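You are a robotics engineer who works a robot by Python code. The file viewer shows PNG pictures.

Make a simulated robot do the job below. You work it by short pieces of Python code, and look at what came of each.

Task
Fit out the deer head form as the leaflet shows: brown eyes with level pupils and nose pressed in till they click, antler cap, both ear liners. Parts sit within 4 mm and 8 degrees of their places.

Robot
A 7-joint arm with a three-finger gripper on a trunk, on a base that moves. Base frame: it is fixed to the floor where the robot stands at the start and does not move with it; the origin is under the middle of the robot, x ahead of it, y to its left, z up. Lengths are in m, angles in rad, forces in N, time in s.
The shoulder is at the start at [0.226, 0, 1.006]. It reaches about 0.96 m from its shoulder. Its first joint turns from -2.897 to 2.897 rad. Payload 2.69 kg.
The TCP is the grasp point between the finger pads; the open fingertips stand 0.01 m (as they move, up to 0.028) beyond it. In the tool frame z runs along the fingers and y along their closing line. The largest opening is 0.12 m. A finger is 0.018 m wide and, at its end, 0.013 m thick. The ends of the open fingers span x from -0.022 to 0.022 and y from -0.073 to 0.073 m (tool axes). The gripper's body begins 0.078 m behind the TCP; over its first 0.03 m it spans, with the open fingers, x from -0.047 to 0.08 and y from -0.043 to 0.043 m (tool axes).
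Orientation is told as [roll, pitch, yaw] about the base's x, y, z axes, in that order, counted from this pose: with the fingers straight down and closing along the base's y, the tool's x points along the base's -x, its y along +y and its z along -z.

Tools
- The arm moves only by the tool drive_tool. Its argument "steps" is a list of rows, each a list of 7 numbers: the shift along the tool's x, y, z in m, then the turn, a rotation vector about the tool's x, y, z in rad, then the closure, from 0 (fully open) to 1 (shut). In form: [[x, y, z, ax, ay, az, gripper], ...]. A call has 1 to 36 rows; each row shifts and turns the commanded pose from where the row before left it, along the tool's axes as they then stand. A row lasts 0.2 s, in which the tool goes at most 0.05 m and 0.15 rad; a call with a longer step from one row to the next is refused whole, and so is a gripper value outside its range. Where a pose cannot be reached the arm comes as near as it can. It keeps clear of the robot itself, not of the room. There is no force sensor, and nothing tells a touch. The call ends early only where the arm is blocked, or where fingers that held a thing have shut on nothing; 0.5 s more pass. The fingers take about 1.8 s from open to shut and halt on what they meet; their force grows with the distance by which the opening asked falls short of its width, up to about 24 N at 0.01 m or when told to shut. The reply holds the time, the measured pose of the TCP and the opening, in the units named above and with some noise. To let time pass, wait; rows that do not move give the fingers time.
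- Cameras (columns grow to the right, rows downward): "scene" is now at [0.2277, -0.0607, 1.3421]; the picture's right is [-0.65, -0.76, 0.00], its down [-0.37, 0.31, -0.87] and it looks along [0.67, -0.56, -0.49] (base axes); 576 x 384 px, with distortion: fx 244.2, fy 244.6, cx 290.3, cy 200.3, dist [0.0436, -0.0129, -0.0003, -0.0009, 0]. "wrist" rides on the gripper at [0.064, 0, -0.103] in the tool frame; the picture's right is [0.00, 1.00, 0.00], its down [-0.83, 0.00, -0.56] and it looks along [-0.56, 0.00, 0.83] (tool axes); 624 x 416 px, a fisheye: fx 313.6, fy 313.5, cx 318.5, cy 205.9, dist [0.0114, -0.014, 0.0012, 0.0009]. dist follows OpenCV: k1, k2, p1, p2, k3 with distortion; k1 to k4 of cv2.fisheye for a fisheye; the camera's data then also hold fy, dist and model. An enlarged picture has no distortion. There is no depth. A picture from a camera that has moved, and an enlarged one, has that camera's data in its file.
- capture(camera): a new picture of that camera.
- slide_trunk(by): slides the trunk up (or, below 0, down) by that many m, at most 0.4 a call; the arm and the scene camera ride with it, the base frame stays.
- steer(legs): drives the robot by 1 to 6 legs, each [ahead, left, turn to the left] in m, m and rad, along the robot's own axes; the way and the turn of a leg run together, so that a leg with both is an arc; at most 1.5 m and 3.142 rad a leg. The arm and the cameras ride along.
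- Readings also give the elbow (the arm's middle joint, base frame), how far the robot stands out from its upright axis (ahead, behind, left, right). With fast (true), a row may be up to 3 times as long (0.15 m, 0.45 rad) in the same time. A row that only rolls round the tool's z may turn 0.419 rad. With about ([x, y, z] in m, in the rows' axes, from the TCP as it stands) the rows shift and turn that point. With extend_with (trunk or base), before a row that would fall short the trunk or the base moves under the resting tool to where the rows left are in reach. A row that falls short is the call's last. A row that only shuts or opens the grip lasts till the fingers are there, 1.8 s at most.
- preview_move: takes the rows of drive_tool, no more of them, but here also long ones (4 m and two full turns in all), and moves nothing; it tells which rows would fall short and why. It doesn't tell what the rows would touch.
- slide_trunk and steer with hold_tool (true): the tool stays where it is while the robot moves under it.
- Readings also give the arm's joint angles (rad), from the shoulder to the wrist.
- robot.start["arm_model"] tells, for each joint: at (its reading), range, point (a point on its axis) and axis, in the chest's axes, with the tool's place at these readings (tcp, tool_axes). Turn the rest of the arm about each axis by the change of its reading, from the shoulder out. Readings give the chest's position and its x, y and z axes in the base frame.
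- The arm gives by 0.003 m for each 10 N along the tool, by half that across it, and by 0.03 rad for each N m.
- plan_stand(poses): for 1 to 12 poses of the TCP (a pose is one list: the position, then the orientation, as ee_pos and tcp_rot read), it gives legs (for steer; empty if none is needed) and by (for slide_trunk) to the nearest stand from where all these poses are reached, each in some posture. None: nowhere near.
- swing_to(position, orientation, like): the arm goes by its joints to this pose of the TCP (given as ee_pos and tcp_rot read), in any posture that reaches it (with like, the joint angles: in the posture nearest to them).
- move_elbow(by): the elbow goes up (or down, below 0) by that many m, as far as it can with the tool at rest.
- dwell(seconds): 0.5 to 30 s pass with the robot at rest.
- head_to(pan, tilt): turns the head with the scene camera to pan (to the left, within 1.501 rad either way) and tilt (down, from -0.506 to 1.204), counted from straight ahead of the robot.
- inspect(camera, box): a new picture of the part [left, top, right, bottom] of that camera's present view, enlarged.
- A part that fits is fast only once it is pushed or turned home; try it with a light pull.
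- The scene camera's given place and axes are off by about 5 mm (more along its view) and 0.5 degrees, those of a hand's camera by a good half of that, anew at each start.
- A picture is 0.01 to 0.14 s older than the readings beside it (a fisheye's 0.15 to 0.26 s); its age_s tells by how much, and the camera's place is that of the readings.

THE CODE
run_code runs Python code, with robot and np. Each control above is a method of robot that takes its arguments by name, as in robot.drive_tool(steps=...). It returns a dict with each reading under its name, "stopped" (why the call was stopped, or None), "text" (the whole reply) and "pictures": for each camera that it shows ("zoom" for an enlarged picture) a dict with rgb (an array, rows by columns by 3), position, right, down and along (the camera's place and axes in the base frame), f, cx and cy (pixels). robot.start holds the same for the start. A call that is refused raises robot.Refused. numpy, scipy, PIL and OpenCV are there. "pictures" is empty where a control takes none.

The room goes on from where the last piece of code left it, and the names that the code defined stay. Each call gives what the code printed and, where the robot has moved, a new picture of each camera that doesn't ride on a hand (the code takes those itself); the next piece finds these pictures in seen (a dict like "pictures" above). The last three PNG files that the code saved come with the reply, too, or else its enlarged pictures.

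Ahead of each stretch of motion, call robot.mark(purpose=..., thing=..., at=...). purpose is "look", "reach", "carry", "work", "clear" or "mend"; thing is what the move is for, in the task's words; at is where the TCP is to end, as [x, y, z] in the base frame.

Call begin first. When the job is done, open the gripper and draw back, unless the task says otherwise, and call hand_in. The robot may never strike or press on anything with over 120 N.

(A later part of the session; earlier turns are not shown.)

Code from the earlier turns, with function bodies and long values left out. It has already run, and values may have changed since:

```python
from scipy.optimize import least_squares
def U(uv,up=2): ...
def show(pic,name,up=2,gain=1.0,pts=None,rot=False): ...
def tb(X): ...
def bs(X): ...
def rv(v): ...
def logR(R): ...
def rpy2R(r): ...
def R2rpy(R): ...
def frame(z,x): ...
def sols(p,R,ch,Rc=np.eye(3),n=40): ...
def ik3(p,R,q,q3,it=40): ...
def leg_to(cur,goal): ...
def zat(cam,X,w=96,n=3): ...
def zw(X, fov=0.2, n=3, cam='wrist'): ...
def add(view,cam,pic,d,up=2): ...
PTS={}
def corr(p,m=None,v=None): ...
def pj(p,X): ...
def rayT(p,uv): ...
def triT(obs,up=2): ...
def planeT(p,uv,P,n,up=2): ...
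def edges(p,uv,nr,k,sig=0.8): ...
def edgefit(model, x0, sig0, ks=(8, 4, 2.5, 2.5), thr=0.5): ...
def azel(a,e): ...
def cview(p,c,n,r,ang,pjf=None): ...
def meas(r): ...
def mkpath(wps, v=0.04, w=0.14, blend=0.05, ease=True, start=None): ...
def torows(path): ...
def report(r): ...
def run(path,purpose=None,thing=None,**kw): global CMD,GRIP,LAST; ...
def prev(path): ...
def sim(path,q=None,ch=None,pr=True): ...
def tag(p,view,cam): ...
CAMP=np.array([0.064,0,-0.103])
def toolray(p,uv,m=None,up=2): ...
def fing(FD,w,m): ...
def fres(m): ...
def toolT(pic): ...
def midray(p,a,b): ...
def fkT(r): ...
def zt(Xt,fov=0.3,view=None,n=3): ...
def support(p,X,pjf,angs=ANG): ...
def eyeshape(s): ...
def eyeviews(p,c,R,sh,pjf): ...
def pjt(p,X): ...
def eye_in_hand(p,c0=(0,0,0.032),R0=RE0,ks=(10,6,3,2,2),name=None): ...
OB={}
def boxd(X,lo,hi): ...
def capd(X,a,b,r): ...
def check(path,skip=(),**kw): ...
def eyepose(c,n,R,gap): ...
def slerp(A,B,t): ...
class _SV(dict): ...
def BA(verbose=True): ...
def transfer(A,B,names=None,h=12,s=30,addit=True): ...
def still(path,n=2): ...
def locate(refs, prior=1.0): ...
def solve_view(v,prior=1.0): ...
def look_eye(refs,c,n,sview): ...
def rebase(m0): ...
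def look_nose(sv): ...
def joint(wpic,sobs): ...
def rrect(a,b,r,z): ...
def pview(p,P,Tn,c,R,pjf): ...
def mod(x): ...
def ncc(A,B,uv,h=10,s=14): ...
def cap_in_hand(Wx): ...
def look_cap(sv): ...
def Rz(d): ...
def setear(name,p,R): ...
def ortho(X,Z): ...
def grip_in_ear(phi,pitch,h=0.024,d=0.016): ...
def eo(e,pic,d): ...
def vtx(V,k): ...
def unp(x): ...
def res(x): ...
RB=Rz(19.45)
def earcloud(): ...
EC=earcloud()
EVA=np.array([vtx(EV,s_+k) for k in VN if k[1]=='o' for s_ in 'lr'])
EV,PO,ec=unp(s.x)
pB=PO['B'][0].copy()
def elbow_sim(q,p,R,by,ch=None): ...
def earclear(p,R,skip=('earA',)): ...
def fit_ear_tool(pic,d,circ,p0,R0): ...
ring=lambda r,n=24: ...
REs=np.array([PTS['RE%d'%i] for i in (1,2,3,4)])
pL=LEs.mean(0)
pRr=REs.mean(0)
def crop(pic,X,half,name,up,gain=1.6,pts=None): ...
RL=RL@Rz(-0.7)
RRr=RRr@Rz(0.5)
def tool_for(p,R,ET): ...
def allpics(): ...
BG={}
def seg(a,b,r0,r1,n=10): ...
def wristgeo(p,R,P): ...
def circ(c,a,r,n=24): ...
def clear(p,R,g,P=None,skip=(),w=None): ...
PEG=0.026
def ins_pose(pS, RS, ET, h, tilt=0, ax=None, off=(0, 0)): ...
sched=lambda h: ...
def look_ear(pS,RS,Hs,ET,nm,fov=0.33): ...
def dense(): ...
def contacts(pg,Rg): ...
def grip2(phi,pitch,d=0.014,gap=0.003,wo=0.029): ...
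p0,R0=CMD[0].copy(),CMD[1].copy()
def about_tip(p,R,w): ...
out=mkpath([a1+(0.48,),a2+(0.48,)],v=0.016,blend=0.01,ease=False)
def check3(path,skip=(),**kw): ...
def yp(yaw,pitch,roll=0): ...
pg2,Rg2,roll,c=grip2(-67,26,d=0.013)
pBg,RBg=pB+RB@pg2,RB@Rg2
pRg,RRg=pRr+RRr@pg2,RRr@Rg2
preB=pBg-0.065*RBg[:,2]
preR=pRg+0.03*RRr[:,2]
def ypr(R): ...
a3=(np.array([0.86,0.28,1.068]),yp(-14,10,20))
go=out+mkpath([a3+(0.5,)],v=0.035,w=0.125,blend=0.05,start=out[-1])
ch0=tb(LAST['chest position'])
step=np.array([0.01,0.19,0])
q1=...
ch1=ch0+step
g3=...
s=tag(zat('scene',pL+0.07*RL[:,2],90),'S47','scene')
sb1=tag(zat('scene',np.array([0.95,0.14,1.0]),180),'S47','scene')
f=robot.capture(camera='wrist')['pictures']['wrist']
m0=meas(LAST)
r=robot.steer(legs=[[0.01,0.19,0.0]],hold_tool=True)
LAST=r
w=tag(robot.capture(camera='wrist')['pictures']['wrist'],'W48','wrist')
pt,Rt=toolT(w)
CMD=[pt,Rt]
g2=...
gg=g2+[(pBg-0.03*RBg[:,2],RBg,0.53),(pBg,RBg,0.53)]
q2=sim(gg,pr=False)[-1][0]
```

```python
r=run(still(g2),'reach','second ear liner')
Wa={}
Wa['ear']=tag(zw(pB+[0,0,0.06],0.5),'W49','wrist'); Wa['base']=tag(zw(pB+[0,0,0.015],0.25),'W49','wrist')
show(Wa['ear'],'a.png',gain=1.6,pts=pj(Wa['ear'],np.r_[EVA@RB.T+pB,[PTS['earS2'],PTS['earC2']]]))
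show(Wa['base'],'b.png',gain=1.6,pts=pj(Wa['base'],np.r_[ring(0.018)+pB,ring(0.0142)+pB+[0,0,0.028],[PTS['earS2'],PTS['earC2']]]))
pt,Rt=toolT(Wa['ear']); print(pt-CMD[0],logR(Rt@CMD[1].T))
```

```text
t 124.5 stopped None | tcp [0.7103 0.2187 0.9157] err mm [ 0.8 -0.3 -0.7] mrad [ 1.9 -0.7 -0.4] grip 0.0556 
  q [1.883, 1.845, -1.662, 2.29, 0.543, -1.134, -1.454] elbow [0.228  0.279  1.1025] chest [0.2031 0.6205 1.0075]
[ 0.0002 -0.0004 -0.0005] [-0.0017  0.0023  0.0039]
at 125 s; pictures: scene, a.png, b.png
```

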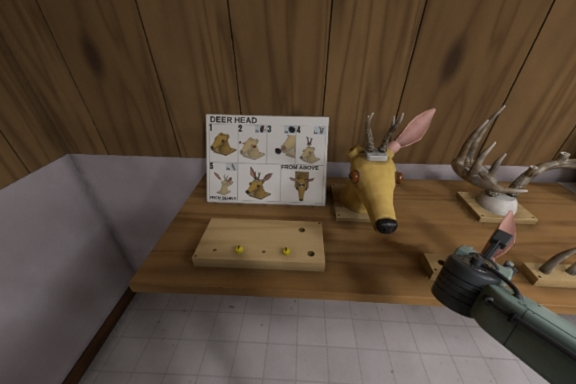

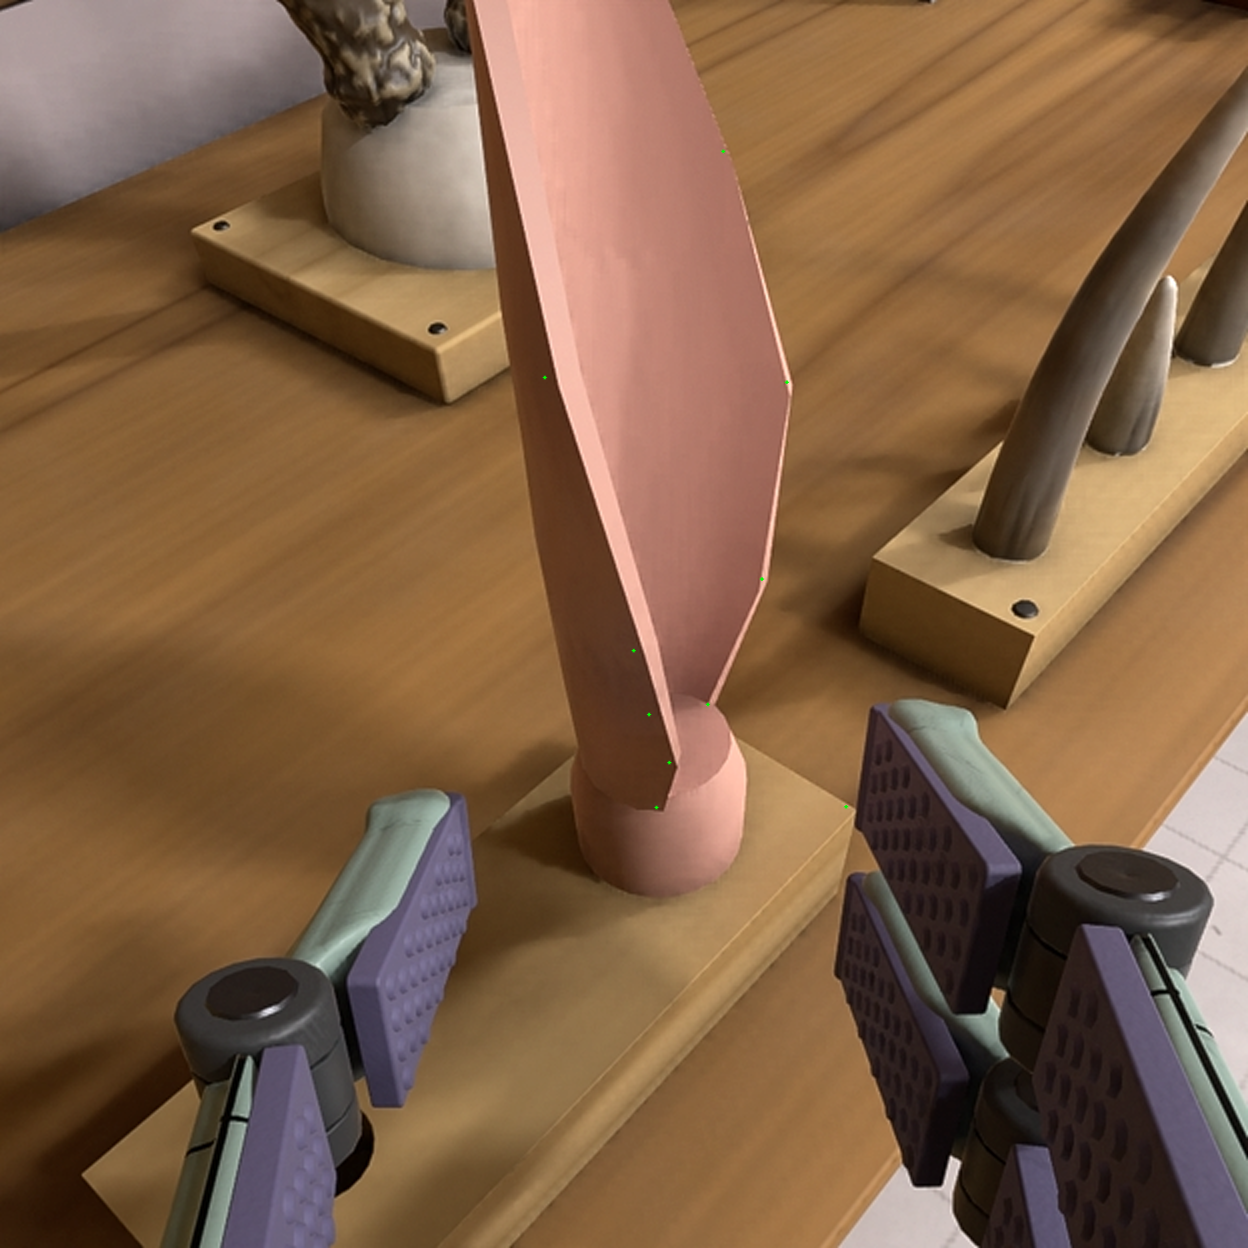

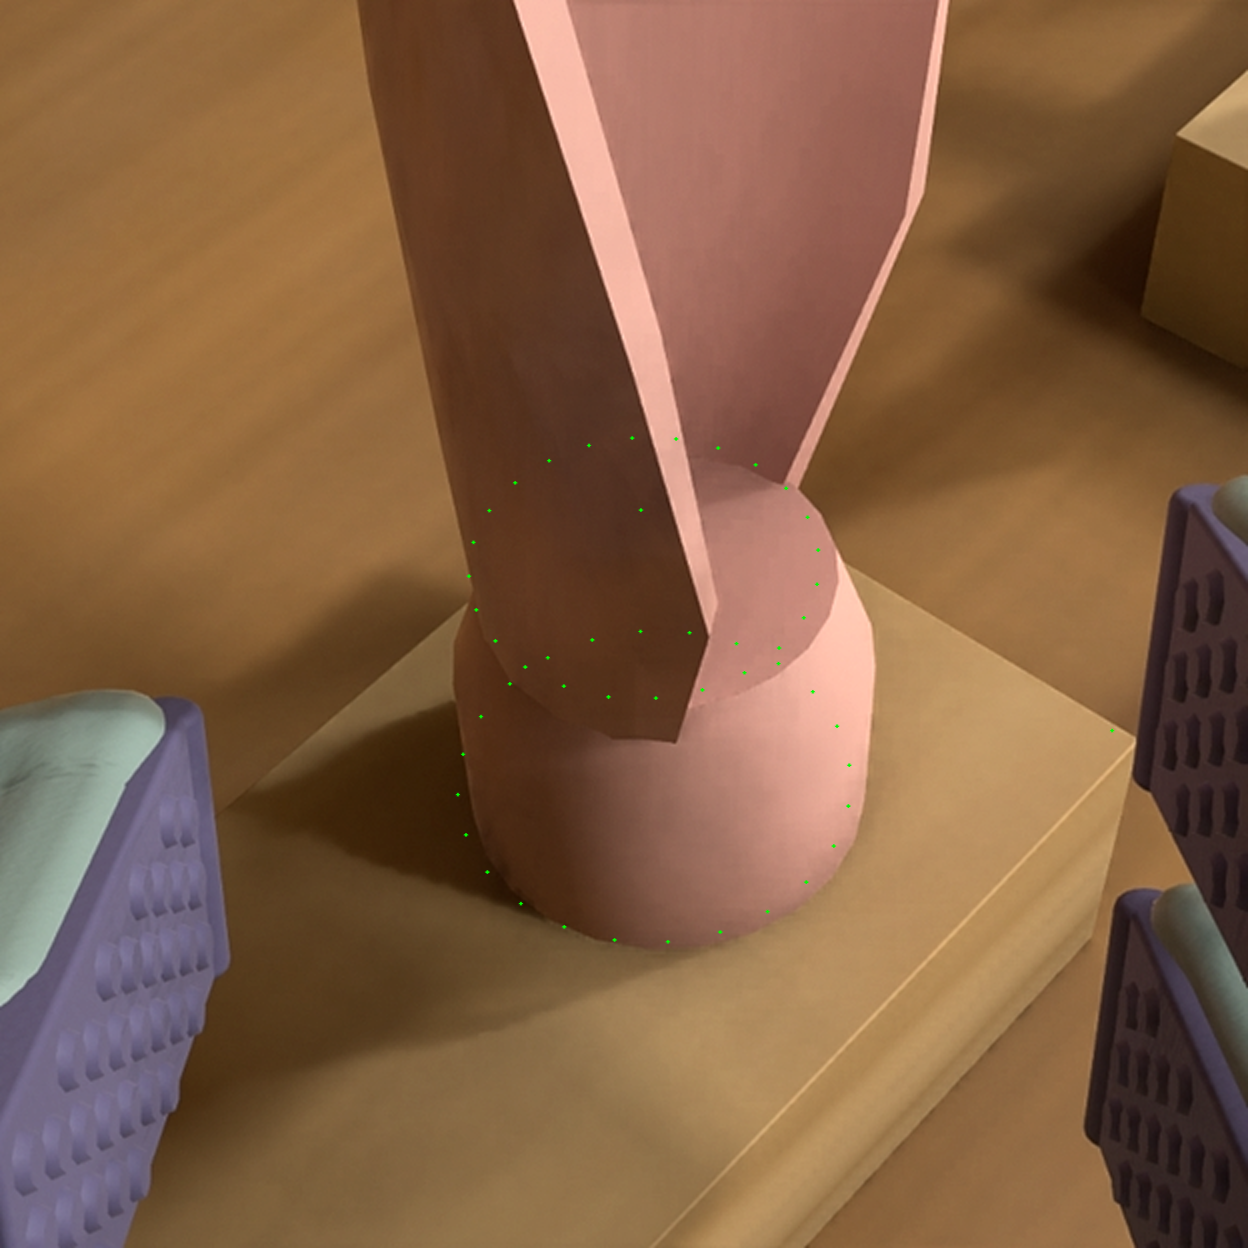

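```python
def fit_ear2(obs,p0,R0,prior=(0.003,0.02)):
    def res(x):
        p=p0+x[:3]; R=rv(x[3:])@R0; o=list(x[:3]/prior[0])+list(x[3:]/prior[1])
        for pic,d,circ in obs:
            for k,uv in d.items():
                X=p+R@vtx(EV,k); sg=np.hypot(0.6,0.00015*pic['f']/np.linalg.norm(X-CAMP)); o+=list((pjt(pic,X)[0]-U(uv,2))/sg)
            for l,uv in circ:
                oo,dd=toolray(pic,uv); P=p+R[:,2]*ec[2]*l; X=oo+dd*((P-oo)@R[:,2])/(dd@R[:,2]); o.append((np.linalg.norm(X-P)-ec[l])/0.0003)
        return np.array(o)
    s=least_squares(res,np.zeros(6),x_scale=0.001,loss='soft_l1',f_scale=1.5); sd=np.sqrt(np.diag(np.linalg.inv(s.jac.T@s.jac)))
    print('rms',np.sqrt(np.mean(s.fun**2)).round(2),'shift mm',(s.x[:3]*1e3).round(2),'deg',np.degrees(s.x[3:]).round(2),'sd',(sd[:3]*1e3).round(2),np.degrees(sd[3:]).round(2))
    return p0+s.x[:3],rv(s.x[3:])@R0
ob=[(Wa['ear'],dict(l3o=(559,383),r2o=(793,384)),[]),
    (Wa['base'],dict(l1o=(709,637),l1i=(718,605),l0o=(677,742),r1o=(925,190),r1i=(905,217),l2i=(660,328)),
     [(1,uv) for uv in [(797,486),(822,513),(838,555),(837,590),(826,625),(805,655),(775,677),(735,697),(700,705)]]+[(0,uv) for uv in [(480,840),(500,878),(530,908),(570,932),(620,944),(665,948),(720,940),(770,921),(815,893),(845,855),(863,805)]])]
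EB=fit_ear2(ob,Rt.T@(pB-pt),Rt.T@RB,prior=(0.001,0.006))
pB2,RB2=CMD[0]+CMD[1]@EB[0],CMD[1]@EB[1]; print(pB2-pB,np.degrees(logR(RB2@RB.T)))
assert np.linalg.norm(pB2-pB)<0.004
pBg,RBg=pB2+RB@pg2,RB@Rg2
path=mkpath([(pBg-0.04*RBg[:,2],RBg,0.53),(pBg,RBg,0.55)],v=0.022,blend=0.015)
r=run(still(path),'reach','second ear liner')
Wb={'ear':zt([0.01,0,0.014],0.5,'W50')}
E0=(-Rg2.T@pg2,Rg2.T)
show(Wb['ear'],'a.png',gain=1.7,pts=pjt(Wb['ear'],np.r_[EVA,ring(0.018)]@E0[1].T+E0[0]))
pt,Rt=toolT(Wb['ear']); print('tool',pt-CMD[0],logR(Rt@CMD[1].T))
```

```text
rms 0.89 shift mm [-0.34  1.27 -0.96] deg [ 0.45  0.01 -0.16] sd [0.16 0.11 0.3 ] [0.16 0.14 0.13]
[-0.0019  0.0003  0.0006] [ 0.115 -0.194  0.249]
t 126.1 stopped None | tcp [0.7486 0.1758 0.8889] err mm [ 1.5 -0.4  0.4] mrad [ 1.9 -0.7 -0.4] grip 0.0561 
  q [1.791, 1.782, -1.738, 2.108, 0.483, -1.052, -1.485] elbow [0.2582 0.2683 1.0752] chest [0.2032 0.6204 1.0075]
tool [0.0005 0.0003 0.0005] [-0.0002  0.0014  0.0027]
at 126 s; pictures: scene, a.png
```

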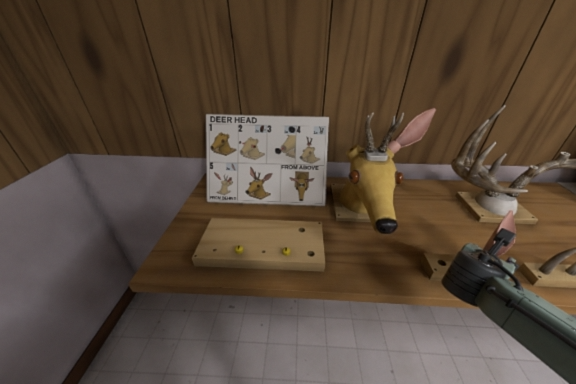

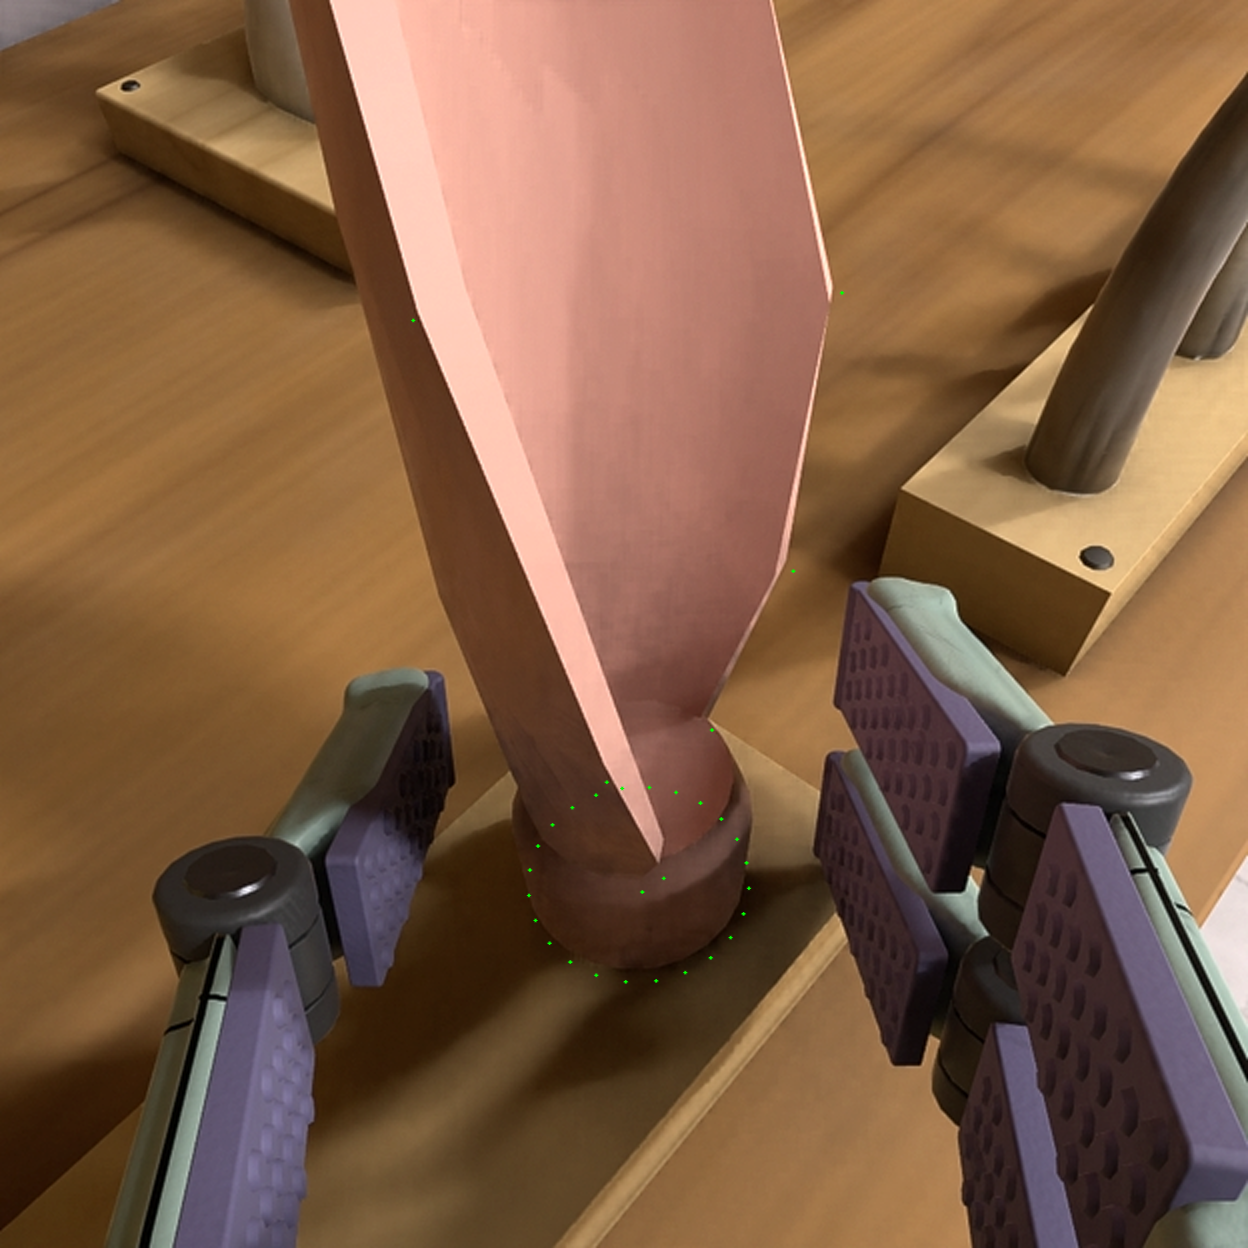

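```python
EB=fit_ear2([(Wb['ear'],dict(l3o=(421,325),l3i=(472,312),r2o=(833,293),r1o=(786,560),l1o=(657,864)),[(0,uv) for uv in [(528,895),(545,930),(580,958),(630,969),(680,958),(720,930),(742,893)]]+[(1,uv) for uv in [(708,718),(728,745),(734,780),(722,818),(690,848)]])],*E0,prior=(0.003,0.008))
d=CMD[1]@((EB[0]+0.02*EB[1][:,2])-(E0[0]+0.02*E0[1][:,2])); print(d); d[2]=max(d[2],-0.001); assert np.linalg.norm(d)<0.004
p=CMD[0]+d; R=CMD[1].copy()
r=run([(p,R,0.6),(p,R,0.66),(p,R,1.0)],'reach','second ear liner')
Wc={'ear':zt([0.01,0,0.014],0.5,'W51')}
show(Wc['ear'],'a.png',gain=1.7,pts=pjt(Wc['ear'],np.r_[EVA,ring(0.018)]@E0[1].T+E0[0]))
up=[(CMD[0]+[0,0,z],CMD[1],1.0) for z in (0.004,0.012,0.024,0.04)]
stopR=(preR-0.035*RRr[:,0]+0.006*RRr[:,2],yp(*(ypr(RRg)+[6,3,0])),1.0)
g3=up+mkpath([(CMD[0]+[0,0.01,0.11],RBg,1.0),(np.array([0.775,0.31,1.08]),yp(-40,18,-8),1.0),(np.array([0.85,0.52,1.10]),yp(-36,6,-20),1.0),stopR],v=0.042,blend=0.07,start=up[-1])
rest=[(preR,RRg,1.0),(pRg,RRg,1.0),(pRg-0.004*RRr[:,2],RRg,1.0)]
check3(g3+rest,skip=('earB',)); prev(g3+rest)
PEGC=np.array([[x,y,z] for x in(-.007,.007) for y in(-.007,.007) for z in(-.013,-.026)])
def earclear(p,R,E,skip):
    X=(np.r_[EC,PEGC]@E[1].T+E[0])@R.T+p
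    return {k:round(float((np.linalg.norm(X[:,None]-O[None,:,:3],axis=2)-O[None,:,3]).min()),3) for k,O in OB.items() if k not in skip}
for p,R,g in g3[3:]+rest: print(p.round(3),earclear(p,R,E0,('earB',)))
```

```text
rms 1.26 shift mm [-0.   -0.42  2.93] deg [0.25 0.35 0.08] sd [0.19 0.17 0.27] [0.19 0.16 0.16]
[ 0.002  -0.0016 -0.0013]
t 127.3 stopped None | tcp [0.7489 0.1757 0.887 ] err mm [-0.1  1.1 -0.5] mrad [ 1.9 -0.7  1.6] grip 0.0352 
  q [1.787, 1.778, -1.742, 2.1, 0.483, -1.049, -1.487] elbow [0.2613 0.2717 1.0749] chest [0.2032 0.6204 1.0075]
[0.749 0.175 0.892]  [ 1.79  1.79 -1.73  2.1   0.49 -1.05 -1.49] el [0.26 0.27 1.08] big 0.135 fing; head 0.135 body; ant 0.289 body;
[0.749 0.175 0.9  ]  [ 1.79  1.8  -1.72  2.1   0.52 -1.05 -1.5 ] el [0.26 0.27 1.08] big 0.129 fing; head 0.135 body; ant 0.287 body;
[0.749 0.175 0.912]  [ 1.8   1.82 -1.7   2.1   0.55 -1.05 -1.51] el [0.26 0.27 1.09] big 0.120 fing; head 0.134 body; ant 0.283 body;
[0.749 0.175 0.928]  [ 1.8   1.85 -1.67  2.1   0.6  -1.04 -1.53] el [0.26 0.27 1.1 ] big 0.110 fing; head 0.135 body; ant 0.279 body;
[0.749 0.177 0.948]  [ 1.81  1.89 -1.63  2.1   0.65 -1.04 -1.54] el [0.25 0.28 1.12] big 0.100 fing; head 0.137 body; ant 0.274 body;
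[0.75  0.189 0.986]  [ 1.82  1.95 -1.56  2.11  0.75 -1.05 -1.58] el [0.25 0.29 1.14] big 0.092 fing; head 0.139 body; ant 0.261 prox;
[0.756 0.216 1.016]  [ 1.82  2.01 -1.5   2.15  0.78 -1.07 -1.59] el [0.25 0.3  1.16] big 0.108 fing; head 0.130 body; ant 0.238 knuck;
[0.762 0.249 1.04 ]  [ 1.81  2.05 -1.45  2.19  0.8  -1.09 -1.6 ] el [0.26 0.3  1.18] head 0.120 body; big 0.131 fing; ant 0.212 knuck;
[0.77  0.283 1.06 ]  [ 1.79  2.1  -1.41  2.23  0.8  -1.12 -1.6 ] el [0.27 0.31 1.19] head 0.114 knuck; big 0.154 fing; ant 0.184 fing;
[0.78  0.32  1.075]  [ 1.75  2.14 -1.38  2.26  0.8  -1.16 -1.59] el [0.28 0.32 1.21] head 0.101 knuck; ant 0.157 fing; big 0.177 fing;
[0.792 0.358 1.084]  [ 1.66  2.16 -1.37  2.29  0.78 -1.25 -1.58] el [0.31 0.32 1.21] head 0.085 fing; ant 0.134 fing; earA 0.184 fing;
[0.806 0.396 1.088]  [ 1.55  2.16 -1.38  2.3   0.75 -1.36 -1.58] el [0.34 0.33 1.21] head 0.075 fing; ant 0.120 fing; earA 0.178 fing;
[0.819 0.434 1.092]  [ 1.42  2.16 -1.4   2.29  0.72 -1.46 -1.58] el [0.38 0.33 1.21] head 0.075 fing; ant 0.106 fing; earA 0.180 fing;
[0.834 0.472 1.095]  [ 1.28  2.16 -1.44  2.27  0.7  -1.56 -1.59] el [0.42 0.35 1.21] head 0.086 fing; ant 0.101 fing; earA 0.188 fing;
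[0.86  0.504 1.096]  [ 1.09  2.16 -1.54  2.19  0.65 -1.68 -1.59] el [0.47 0.37 1.21] ant 0.087 fing; head 0.090 fing; earA 0.188 fing;
[0.896 0.521 1.094]  [ 0.87  2.16 -1.7   2.02  0.61 -1.79 -1.57] el [0.52 0.41 1.2 ] ant 0.070 fing; head 0.085 fing; earA 0.174 fing;
[0.931 0.526 1.09 ]  [ 0.69  2.12 -1.83  1.82  0.57 -1.87 -1.58] el [0.57 0.45 1.19] ant 0.055 fing; head 0.075 fing; earA 0.155 fing;
[0.966 0.529 1.085]  [ 0.52  2.06 -1.95  1.58  0.53 -1.92 -1.61] el [0.6  0.49 1.16] ant 0.048 fing; head 0.055 fing; leaf 0.136 fing;
[0.99  0.531 1.082]  [ 0.41  2.   -2.02  1.39  0.5  -1.93 -1.64] el [0.62 0.52 1.14] ant 0.045 fing; head 0.046 fing; leaf 0.115 fing;
[1.002 0.532 1.081]  [ 0.35  1.97 -2.05  1.27  0.48 -1.93 -1.66] el [0.63 0.53 1.13] head 0.045 fing; ant 0.046 fing; leaf 0.105 fing;
[1.036 0.524 1.073]  [ 0.2   1.86 -2.14  0.93  0.43 -1.87 -1.72] el [0.65 0.58 1.09] head 0.031 fing; ant 0.049 fing; leaf 0.071 knuck;
[1.031 0.504 1.051]  [ 0.25  1.84 -2.14  0.99  0.43 -1.88 -1.68] el [0.65 0.56 1.09] head 0.008 fing; ant 0.031 fing; leaf 0.064 prox;
[1.031 0.501 1.048]  [ 0.26  1.84 -2.15  0.99  0.43 -1.88 -1.67] el [0.65 0.56 1.09] head 0.006 fing; ant 0.029 fing; leaf 0.063 prox;
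every row is in reach
[0.749 0.175 0.928] {'big': 0.093, 'leaf': 0.431, 'ant': 0.289, 'earA': 0.279, 'head': 0.202}
[0.749 0.177 0.948] {'big': 0.095, 'leaf': 0.432, 'ant': 0.28, 'earA': 0.278, 'head': 0.203}
[0.75  0.189 0.986] {'big': 0.101, 'leaf': 0.432, 'ant': 0.26, 'earA': 0.272, 'head': 0.193}
[0.756 0.216 1.016] {'big': 0.109, 'leaf': 0.419, 'ant': 0.228, 'earA': 0.259, 'head': 0.17}
[0.762 0.249 1.04 ] {'big': 0.123, 'leaf': 0.402, 'ant': 0.197, 'earA': 0.245, 'head': 0.146}
[0.77  0.283 1.06 ] {'big': 0.145, 'leaf': 0.383, 'ant': 0.17, 'earA': 0.229, 'head': 0.124}
[0.78  0.32  1.075] {'big': 0.167, 'leaf': 0.36, 'ant': 0.147, 'earA': 0.211, 'head': 0.099}
[0.792 0.358 1.084] {'big': 0.189, 'leaf': 0.336, 'ant': 0.128, 'earA': 0.194, 'head': 0.076}
[0.806 0.396 1.088] {'big': 0.212, 'leaf': 0.31, 'ant': 0.117, 'earA': 0.182, 'head': 0.057}
[0.819 0.434 1.092] {'big': 0.239, 'leaf': 0.285, 'ant': 0.103, 'earA': 0.176, 'head': 0.05}
[0.834 0.472 1.095] {'big': 0.267, 'leaf': 0.263, 'ant': 0.093, 'earA': 0.175, 'head': 0.053}
[0.86  0.504 1.096] {'big': 0.289, 'leaf': 0.237, 'ant': 0.084, 'earA': 0.168, 'head': 0.056}
[0.896 0.521 1.094] {'big': 0.299, 'leaf': 0.205, 'ant': 0.069, 'earA': 0.152, 'head': 0.051}
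[0.931 0.526 1.09 ] {'big': 0.3, 'leaf': 0.175, 'ant': 0.05, 'earA': 0.133, 'head': 0.042}
[0.966 0.529 1.085] {'big': 0.301, 'leaf': 0.147, 'ant': 0.04, 'earA': 0.118, 'head': 0.038}
[0.99  0.531 1.082] {'big': 0.301, 'leaf': 0.127, 'ant': 0.039, 'earA': 0.111, 'head': 0.023}
[1.002 0.532 1.081] {'big': 0.302, 'leaf': 0.118, 'ant': 0.041, 'earA': 0.108, 'head': 0.015}
[1.036 0.524 1.073] {'big': 0.293, 'leaf': 0.091, 'ant': 0.051, 'earA': 0.096, 'head': -0.004}
[1.031 0.504 1.051] {'big': 0.271, 'leaf': 0.092, 'ant': 0.042, 'earA': 0.08, 'head': -0.017}
[1.031 0.501 1.048] {'big': 0.268, 'leaf': 0.093, 'ant': 0.04, 'earA': 0.079, 'head': -0.016}
at 127 s; pictures: scene, a.png
```

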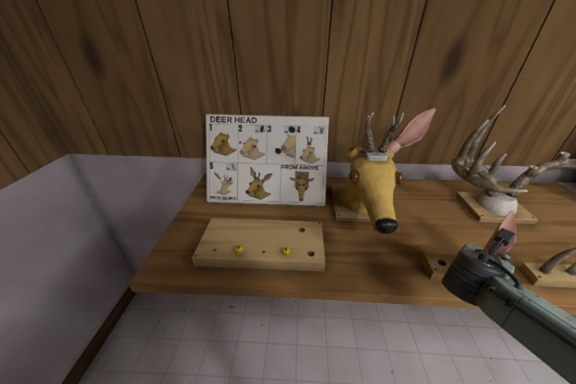

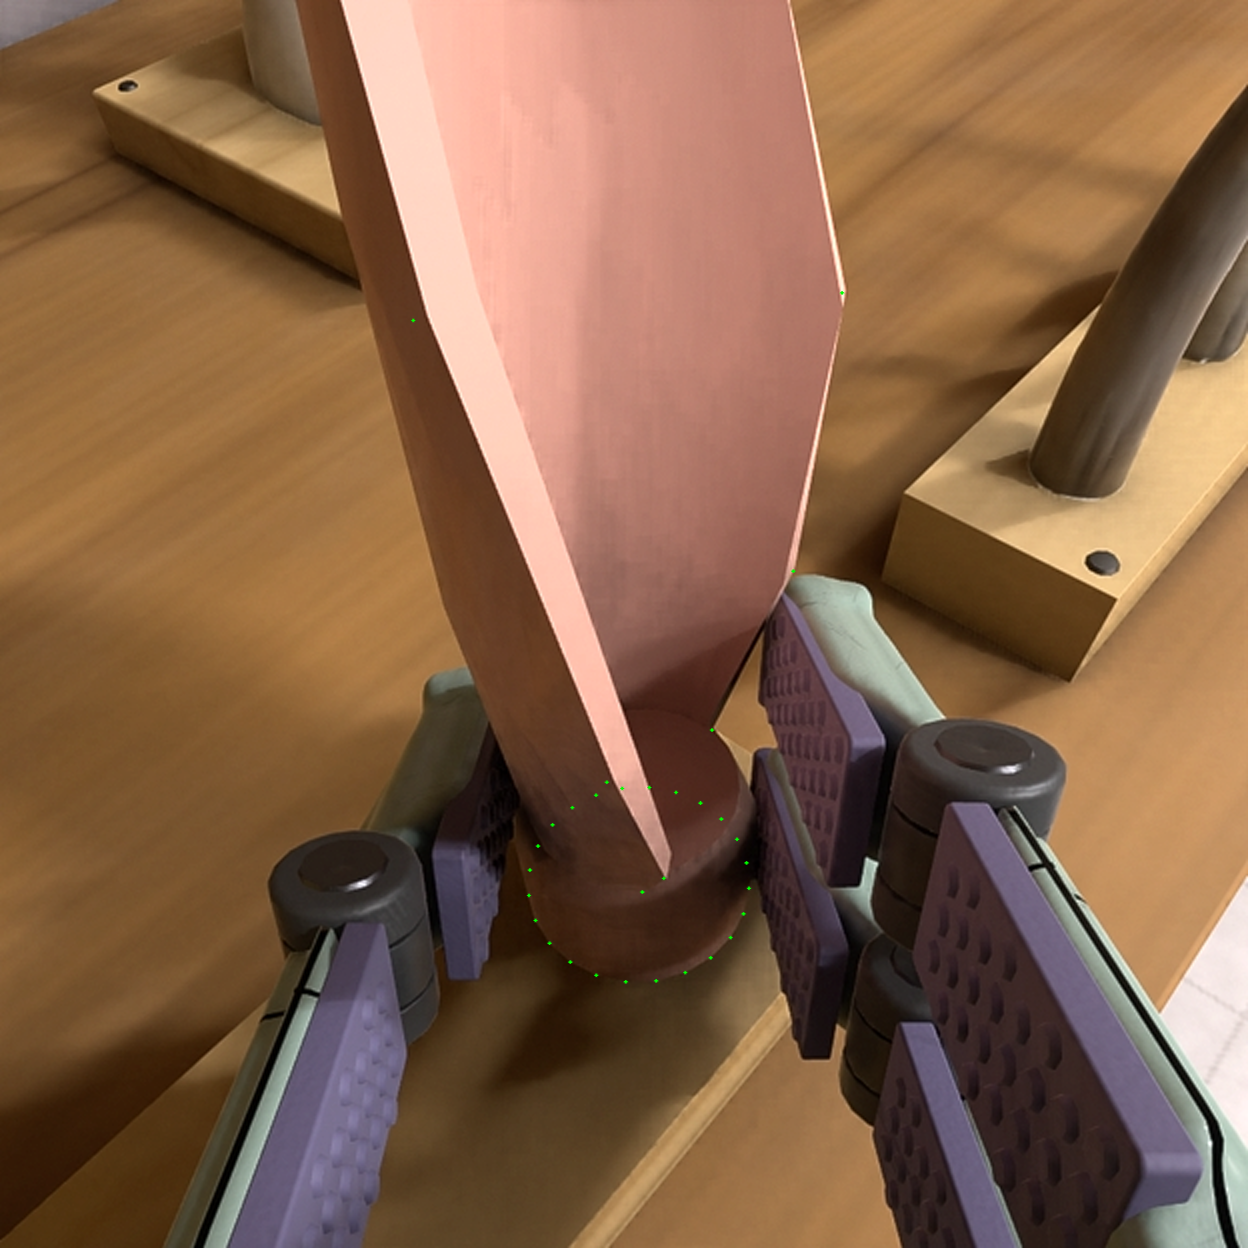

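```python
r=run(still(g3),'carry','second ear liner')
ET=E0
w,s,pt,Rt=look_ear(pRr,RRr,REs,ET,'52',fov=0.45)
Wg={'ear':zt([0.01,0,0.014],0.5,'W52')}
show(Wg['ear'],'c.png',gain=1.7,pts=pjt(Wg['ear'],np.r_[EVA,ring(0.018)]@E0[1].T+E0[0]))
```

```text
t 131.9 stopped None | tcp [1.0016 0.5331 1.0822] err mm [-0.3  1.2  1.3] mrad [7.2 2.4 1.3] grip 0.0352 
  q [0.398, 1.854, -1.857, 1.269, 0.265, -1.977, -1.787] elbow [0.636  0.5137 1.096 ] chest [0.2033 0.6204 1.0071]
tool err [0.  1.8 2.7] [ 0.35  0.36 -0.08]
base in socket [-32.6   1.7  39.2] tip [-31.3   2.8  13.2] deg [ 2.35 -3.09  5.63]
at 132 s; pictures: scene, a.png, b.png, c.png
```

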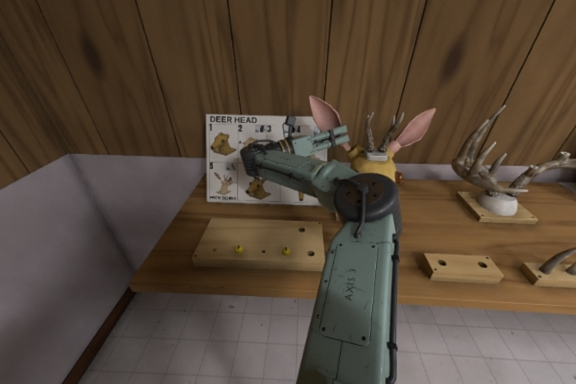

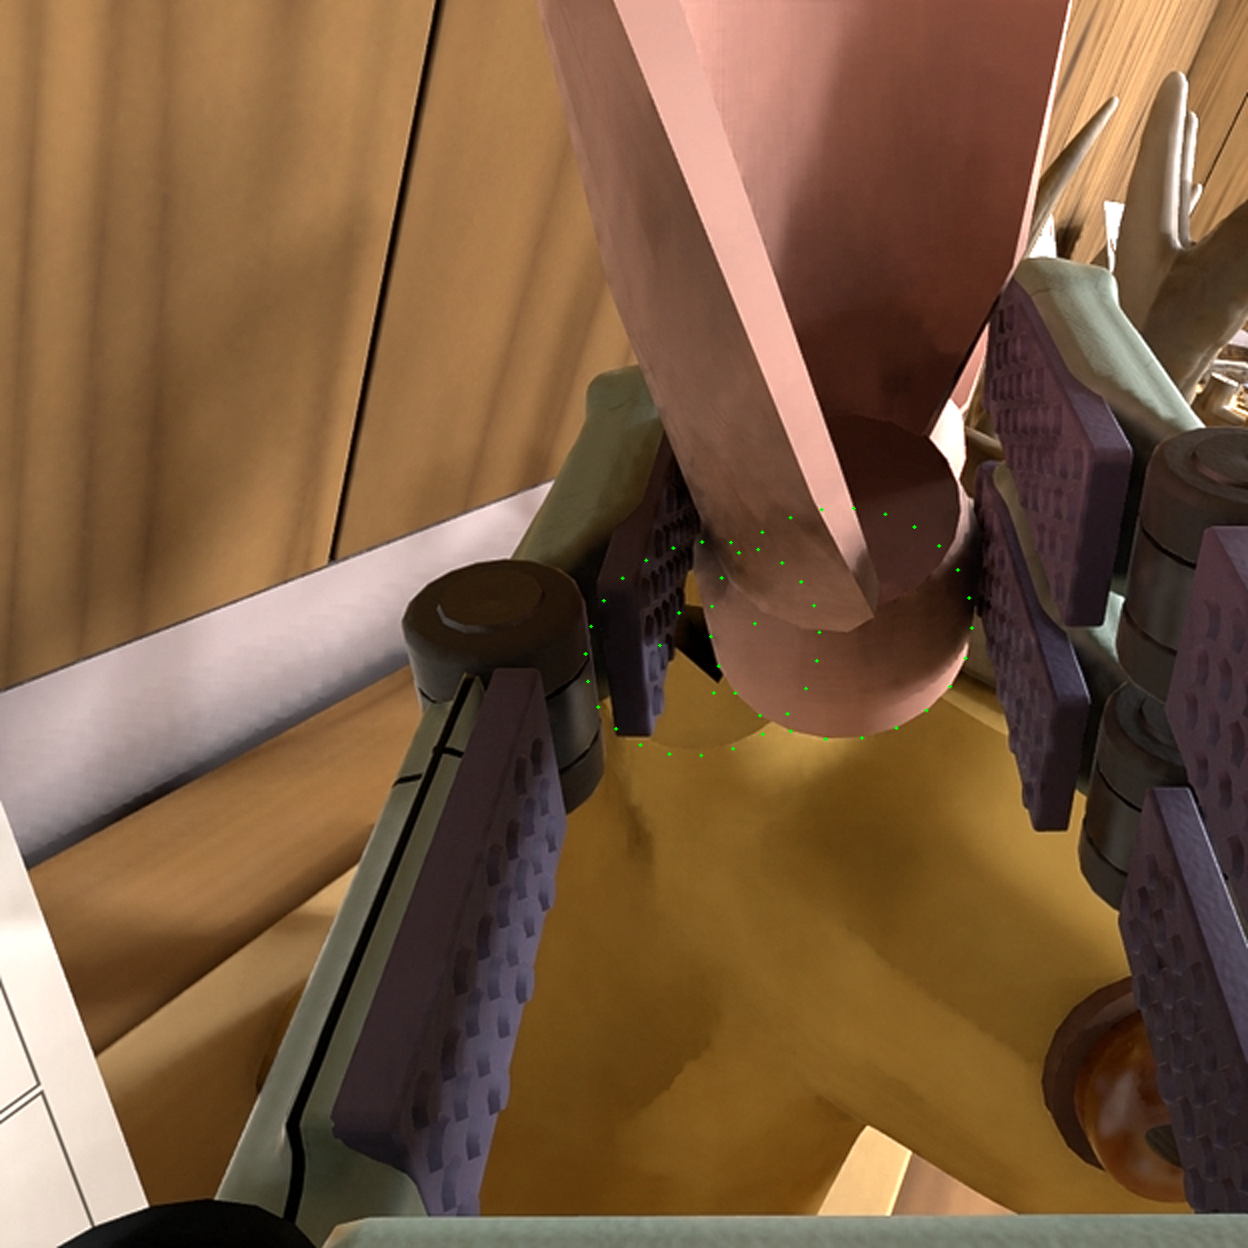

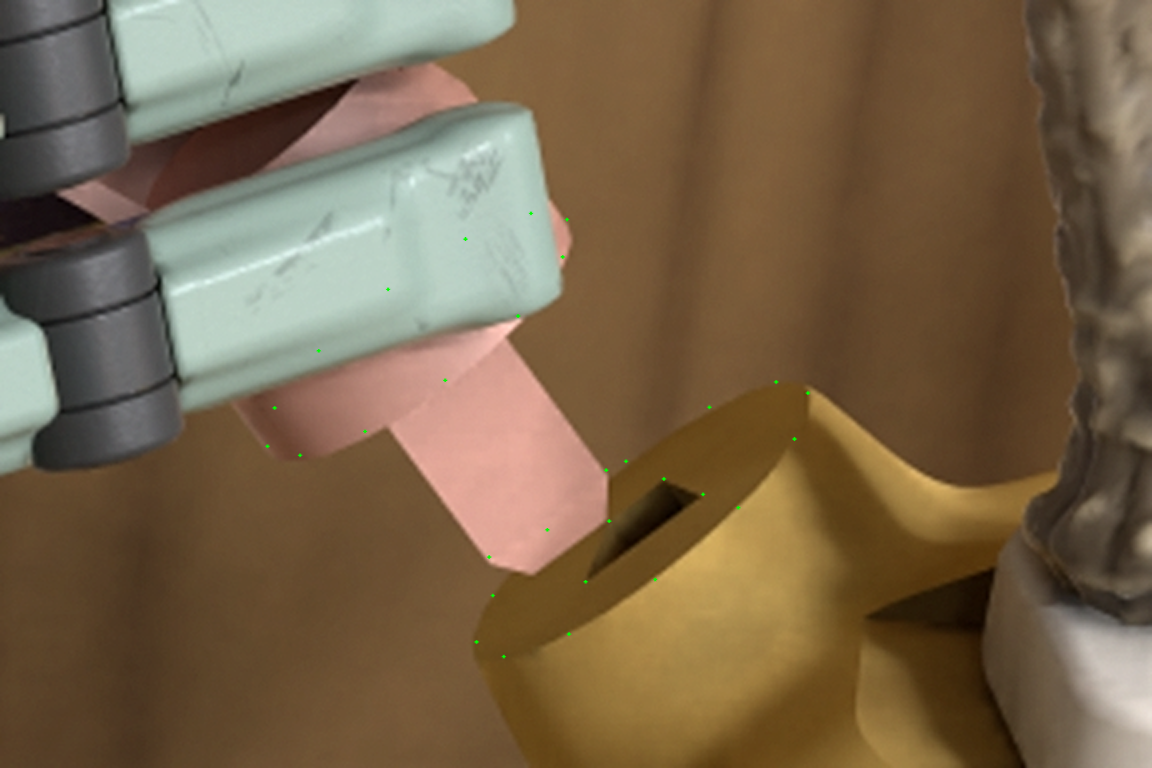

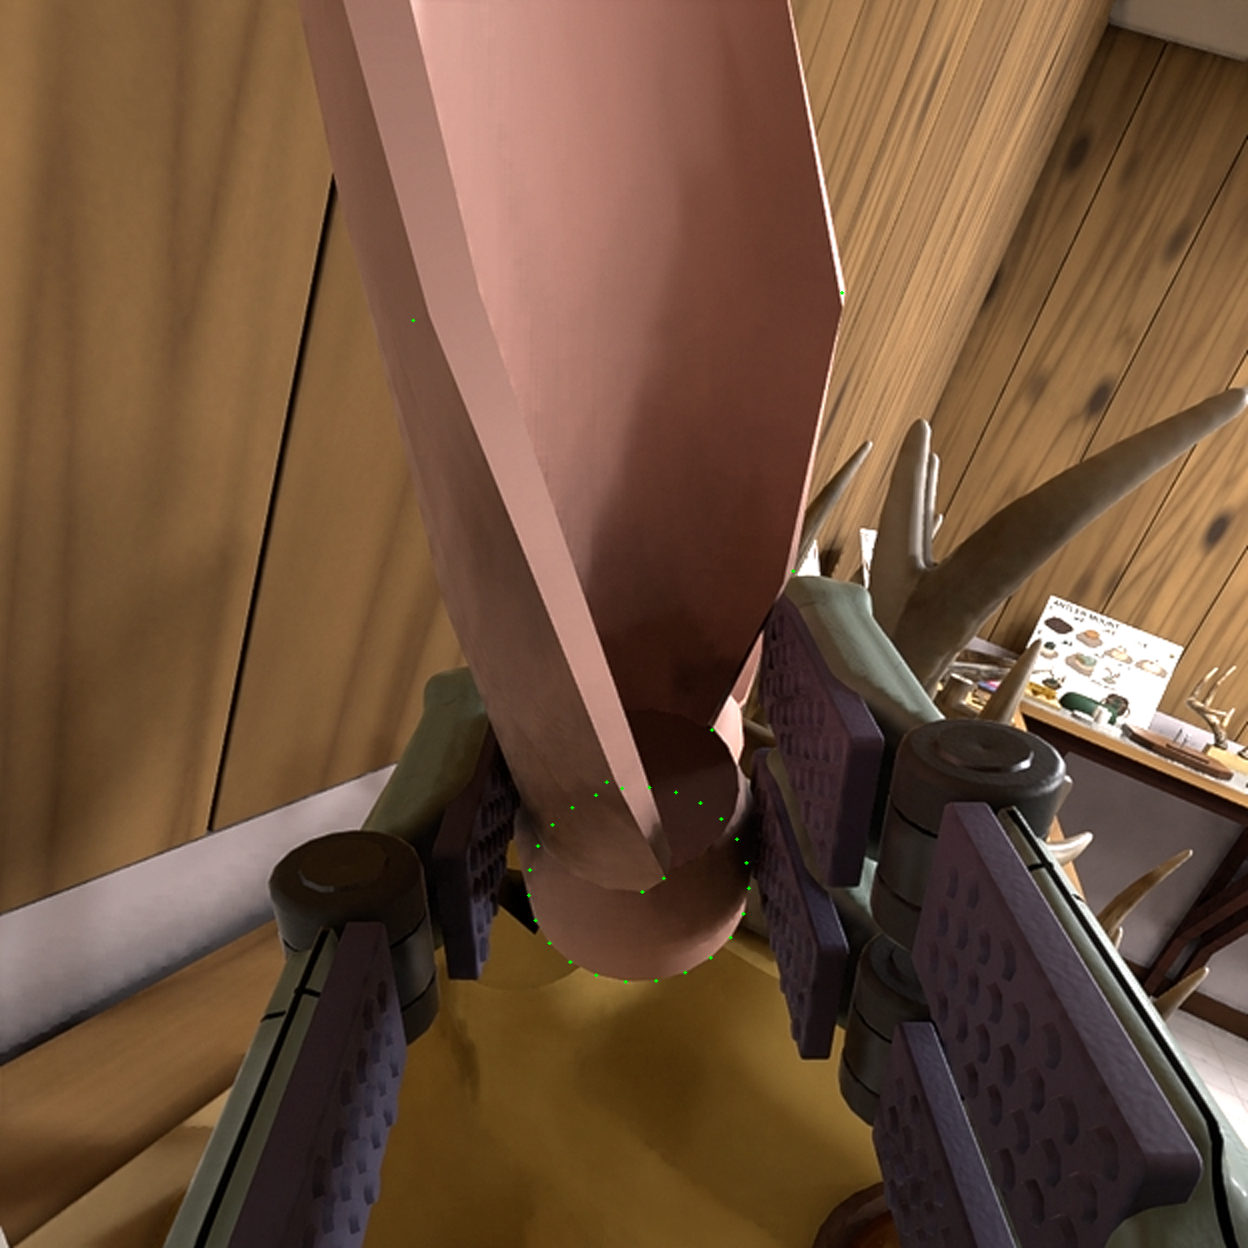

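```python
ET=fit_ear2([(Wg['ear'],dict(l3o=(430,318),l3i=(482,305),r2o=(845,293),r1o=(797,568),l1o=(666,877),l0o=(643,891)),[(0,uv) for uv in [(535,918),(549,942),(570,961),(596,974),(626,981),(656,980),(685,971),(711,956),(731,936),(744,912)]])],*E0,prior=(0.002,0.015))
def fuse(w,wpts,wrim,s,speg,shole,pS,RS,Hs,ET):
    pt,Rt=toolT(w)
    def res(x):
        p=pt+x[:3]; o=list(x[:3]/0.0015)+list(x[3:]/3)
        for i,uv in wpts.items(): o+=list((pjt(w,Rt.T@(Hs[i]-p))[0]-U(uv,2))/0.8)
        for uv in wrim:
            oo,dd=toolray(w,uv); oo=p+Rt@oo; dd=Rt@dd; X=oo+dd*((pS-oo)@RS[:,2])/(dd@RS[:,2]); o.append((np.linalg.norm(X-pS)-0.0211)/0.0004)
        for y,uv in speg.items(): o+=list((pj(s,p+Rt@(ET[0]+ET[1]@[-.0063,y*.007,-.0215]))[0]+x[3:]-U(uv,2))/1.2)
        for i,uv in shole.items(): o+=list((pj(s,Hs[i])[0]+x[3:]-U(uv,2))/1.2)
        return np.array(o)
    x=least_squares(res,np.zeros(5),x_scale=[1e-3]*3+[1,1]).x; p=pt+x[:3]; pe,Re=p+Rt@ET[0],Rt@ET[1]
    print('shift',(x[:3]*1e3).round(1),x[3:].round(1),'tip',(RS.T@(pe-PEG*Re[:,2]-pS)*1e3).round(1),'deg',np.degrees(logR(RS.T@Re)).round(2),'rms',np.sqrt(np.mean(res(x)**2)).round(2)); return p,Rt
pt,Rt=fuse(w,{3:(719,683)},[(670,746),(700,749),(735,742),(765,727)],s,{1:(493,563),-1:(608,477)},{3:(586,579),0:(703,495),1:(667,481)},pRr,RRr,REs,ET)
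assert np.linalg.norm(pt-CMD[0])<0.005
CMD=[pt,Rt]
pre,Rpre=ins_pose(pRr,RRr,ET,0.029)
path=mkpath([(pre-0.008*RRr[:,0]+0.003*RRr[:,2],Rpre,1.0),(pre,Rpre,1.0)],v=0.015,blend=0.008); check3(path,skip=('earB',))
r=run(still(path),'carry','second ear liner')
w,s,pt,Rt=look_ear(pRr,RRr,REs,ET,'53')
```

```text
rms 0.85 shift mm [ 0.1   0.02 -0.06] deg [0.35 0.05 0.31] sd [0.17 0.13 0.21] [0.18 0.15 0.14]
shift [ 0.3 -0.2 -1.5] [ 1.4 -0.8] tip [-30.6   3.8  12.2] deg [ 2.47 -3.51  5.8 ] rms 1.03
[1.008 0.532 1.08 ]  [ 0.37  1.84 -1.88  1.21  0.26 -1.97 -1.8 ] el [0.64 0.52 1.09] head 0.044 fing; ant 0.047 fing; leaf 0.100 knuck;
[1.02  0.529 1.077]  [ 0.3   1.81 -1.91  1.07  0.24 -1.95 -1.81] el [0.65 0.54 1.08] head 0.040 fing; ant 0.047 fing; leaf 0.087 knuck;
[1.032 0.525 1.073]  [ 0.25  1.78 -1.94  0.94  0.22 -1.92 -1.82] el [0.66 0.56 1.07] head 0.033 fing; ant 0.048 fing; leaf 0.074 knuck;
[1.036 0.524 1.072]  [ 0.24  1.77 -1.94  0.92  0.22 -1.9  -1.82] el [0.66 0.57 1.07] head 0.030 fing; ant 0.048 fing; leaf 0.070 knuck;
t 133.2 stopped None | tcp [1.0355 0.5233 1.074 ] err mm [-0.3 -0.5  2.2] mrad [ 1.  -7.8  3.2] grip 0.0352 
  q [0.241, 1.77, -1.936, 0.916, 0.208, -1.902, -1.817] elbow [0.6574 0.5657 1.0653] chest [0.2032 0.6204 1.0071]
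tool err [ 0.5 -0.5  0.3] [-0.03 -0.28  0.12]
base in socket [ 0.6 -0.6 29. ] tip [ 0.8 -0.6  3. ] deg [-0.02 -0.28 -0.11]
at 133 s; pictures: scene, a.png, b.png
```

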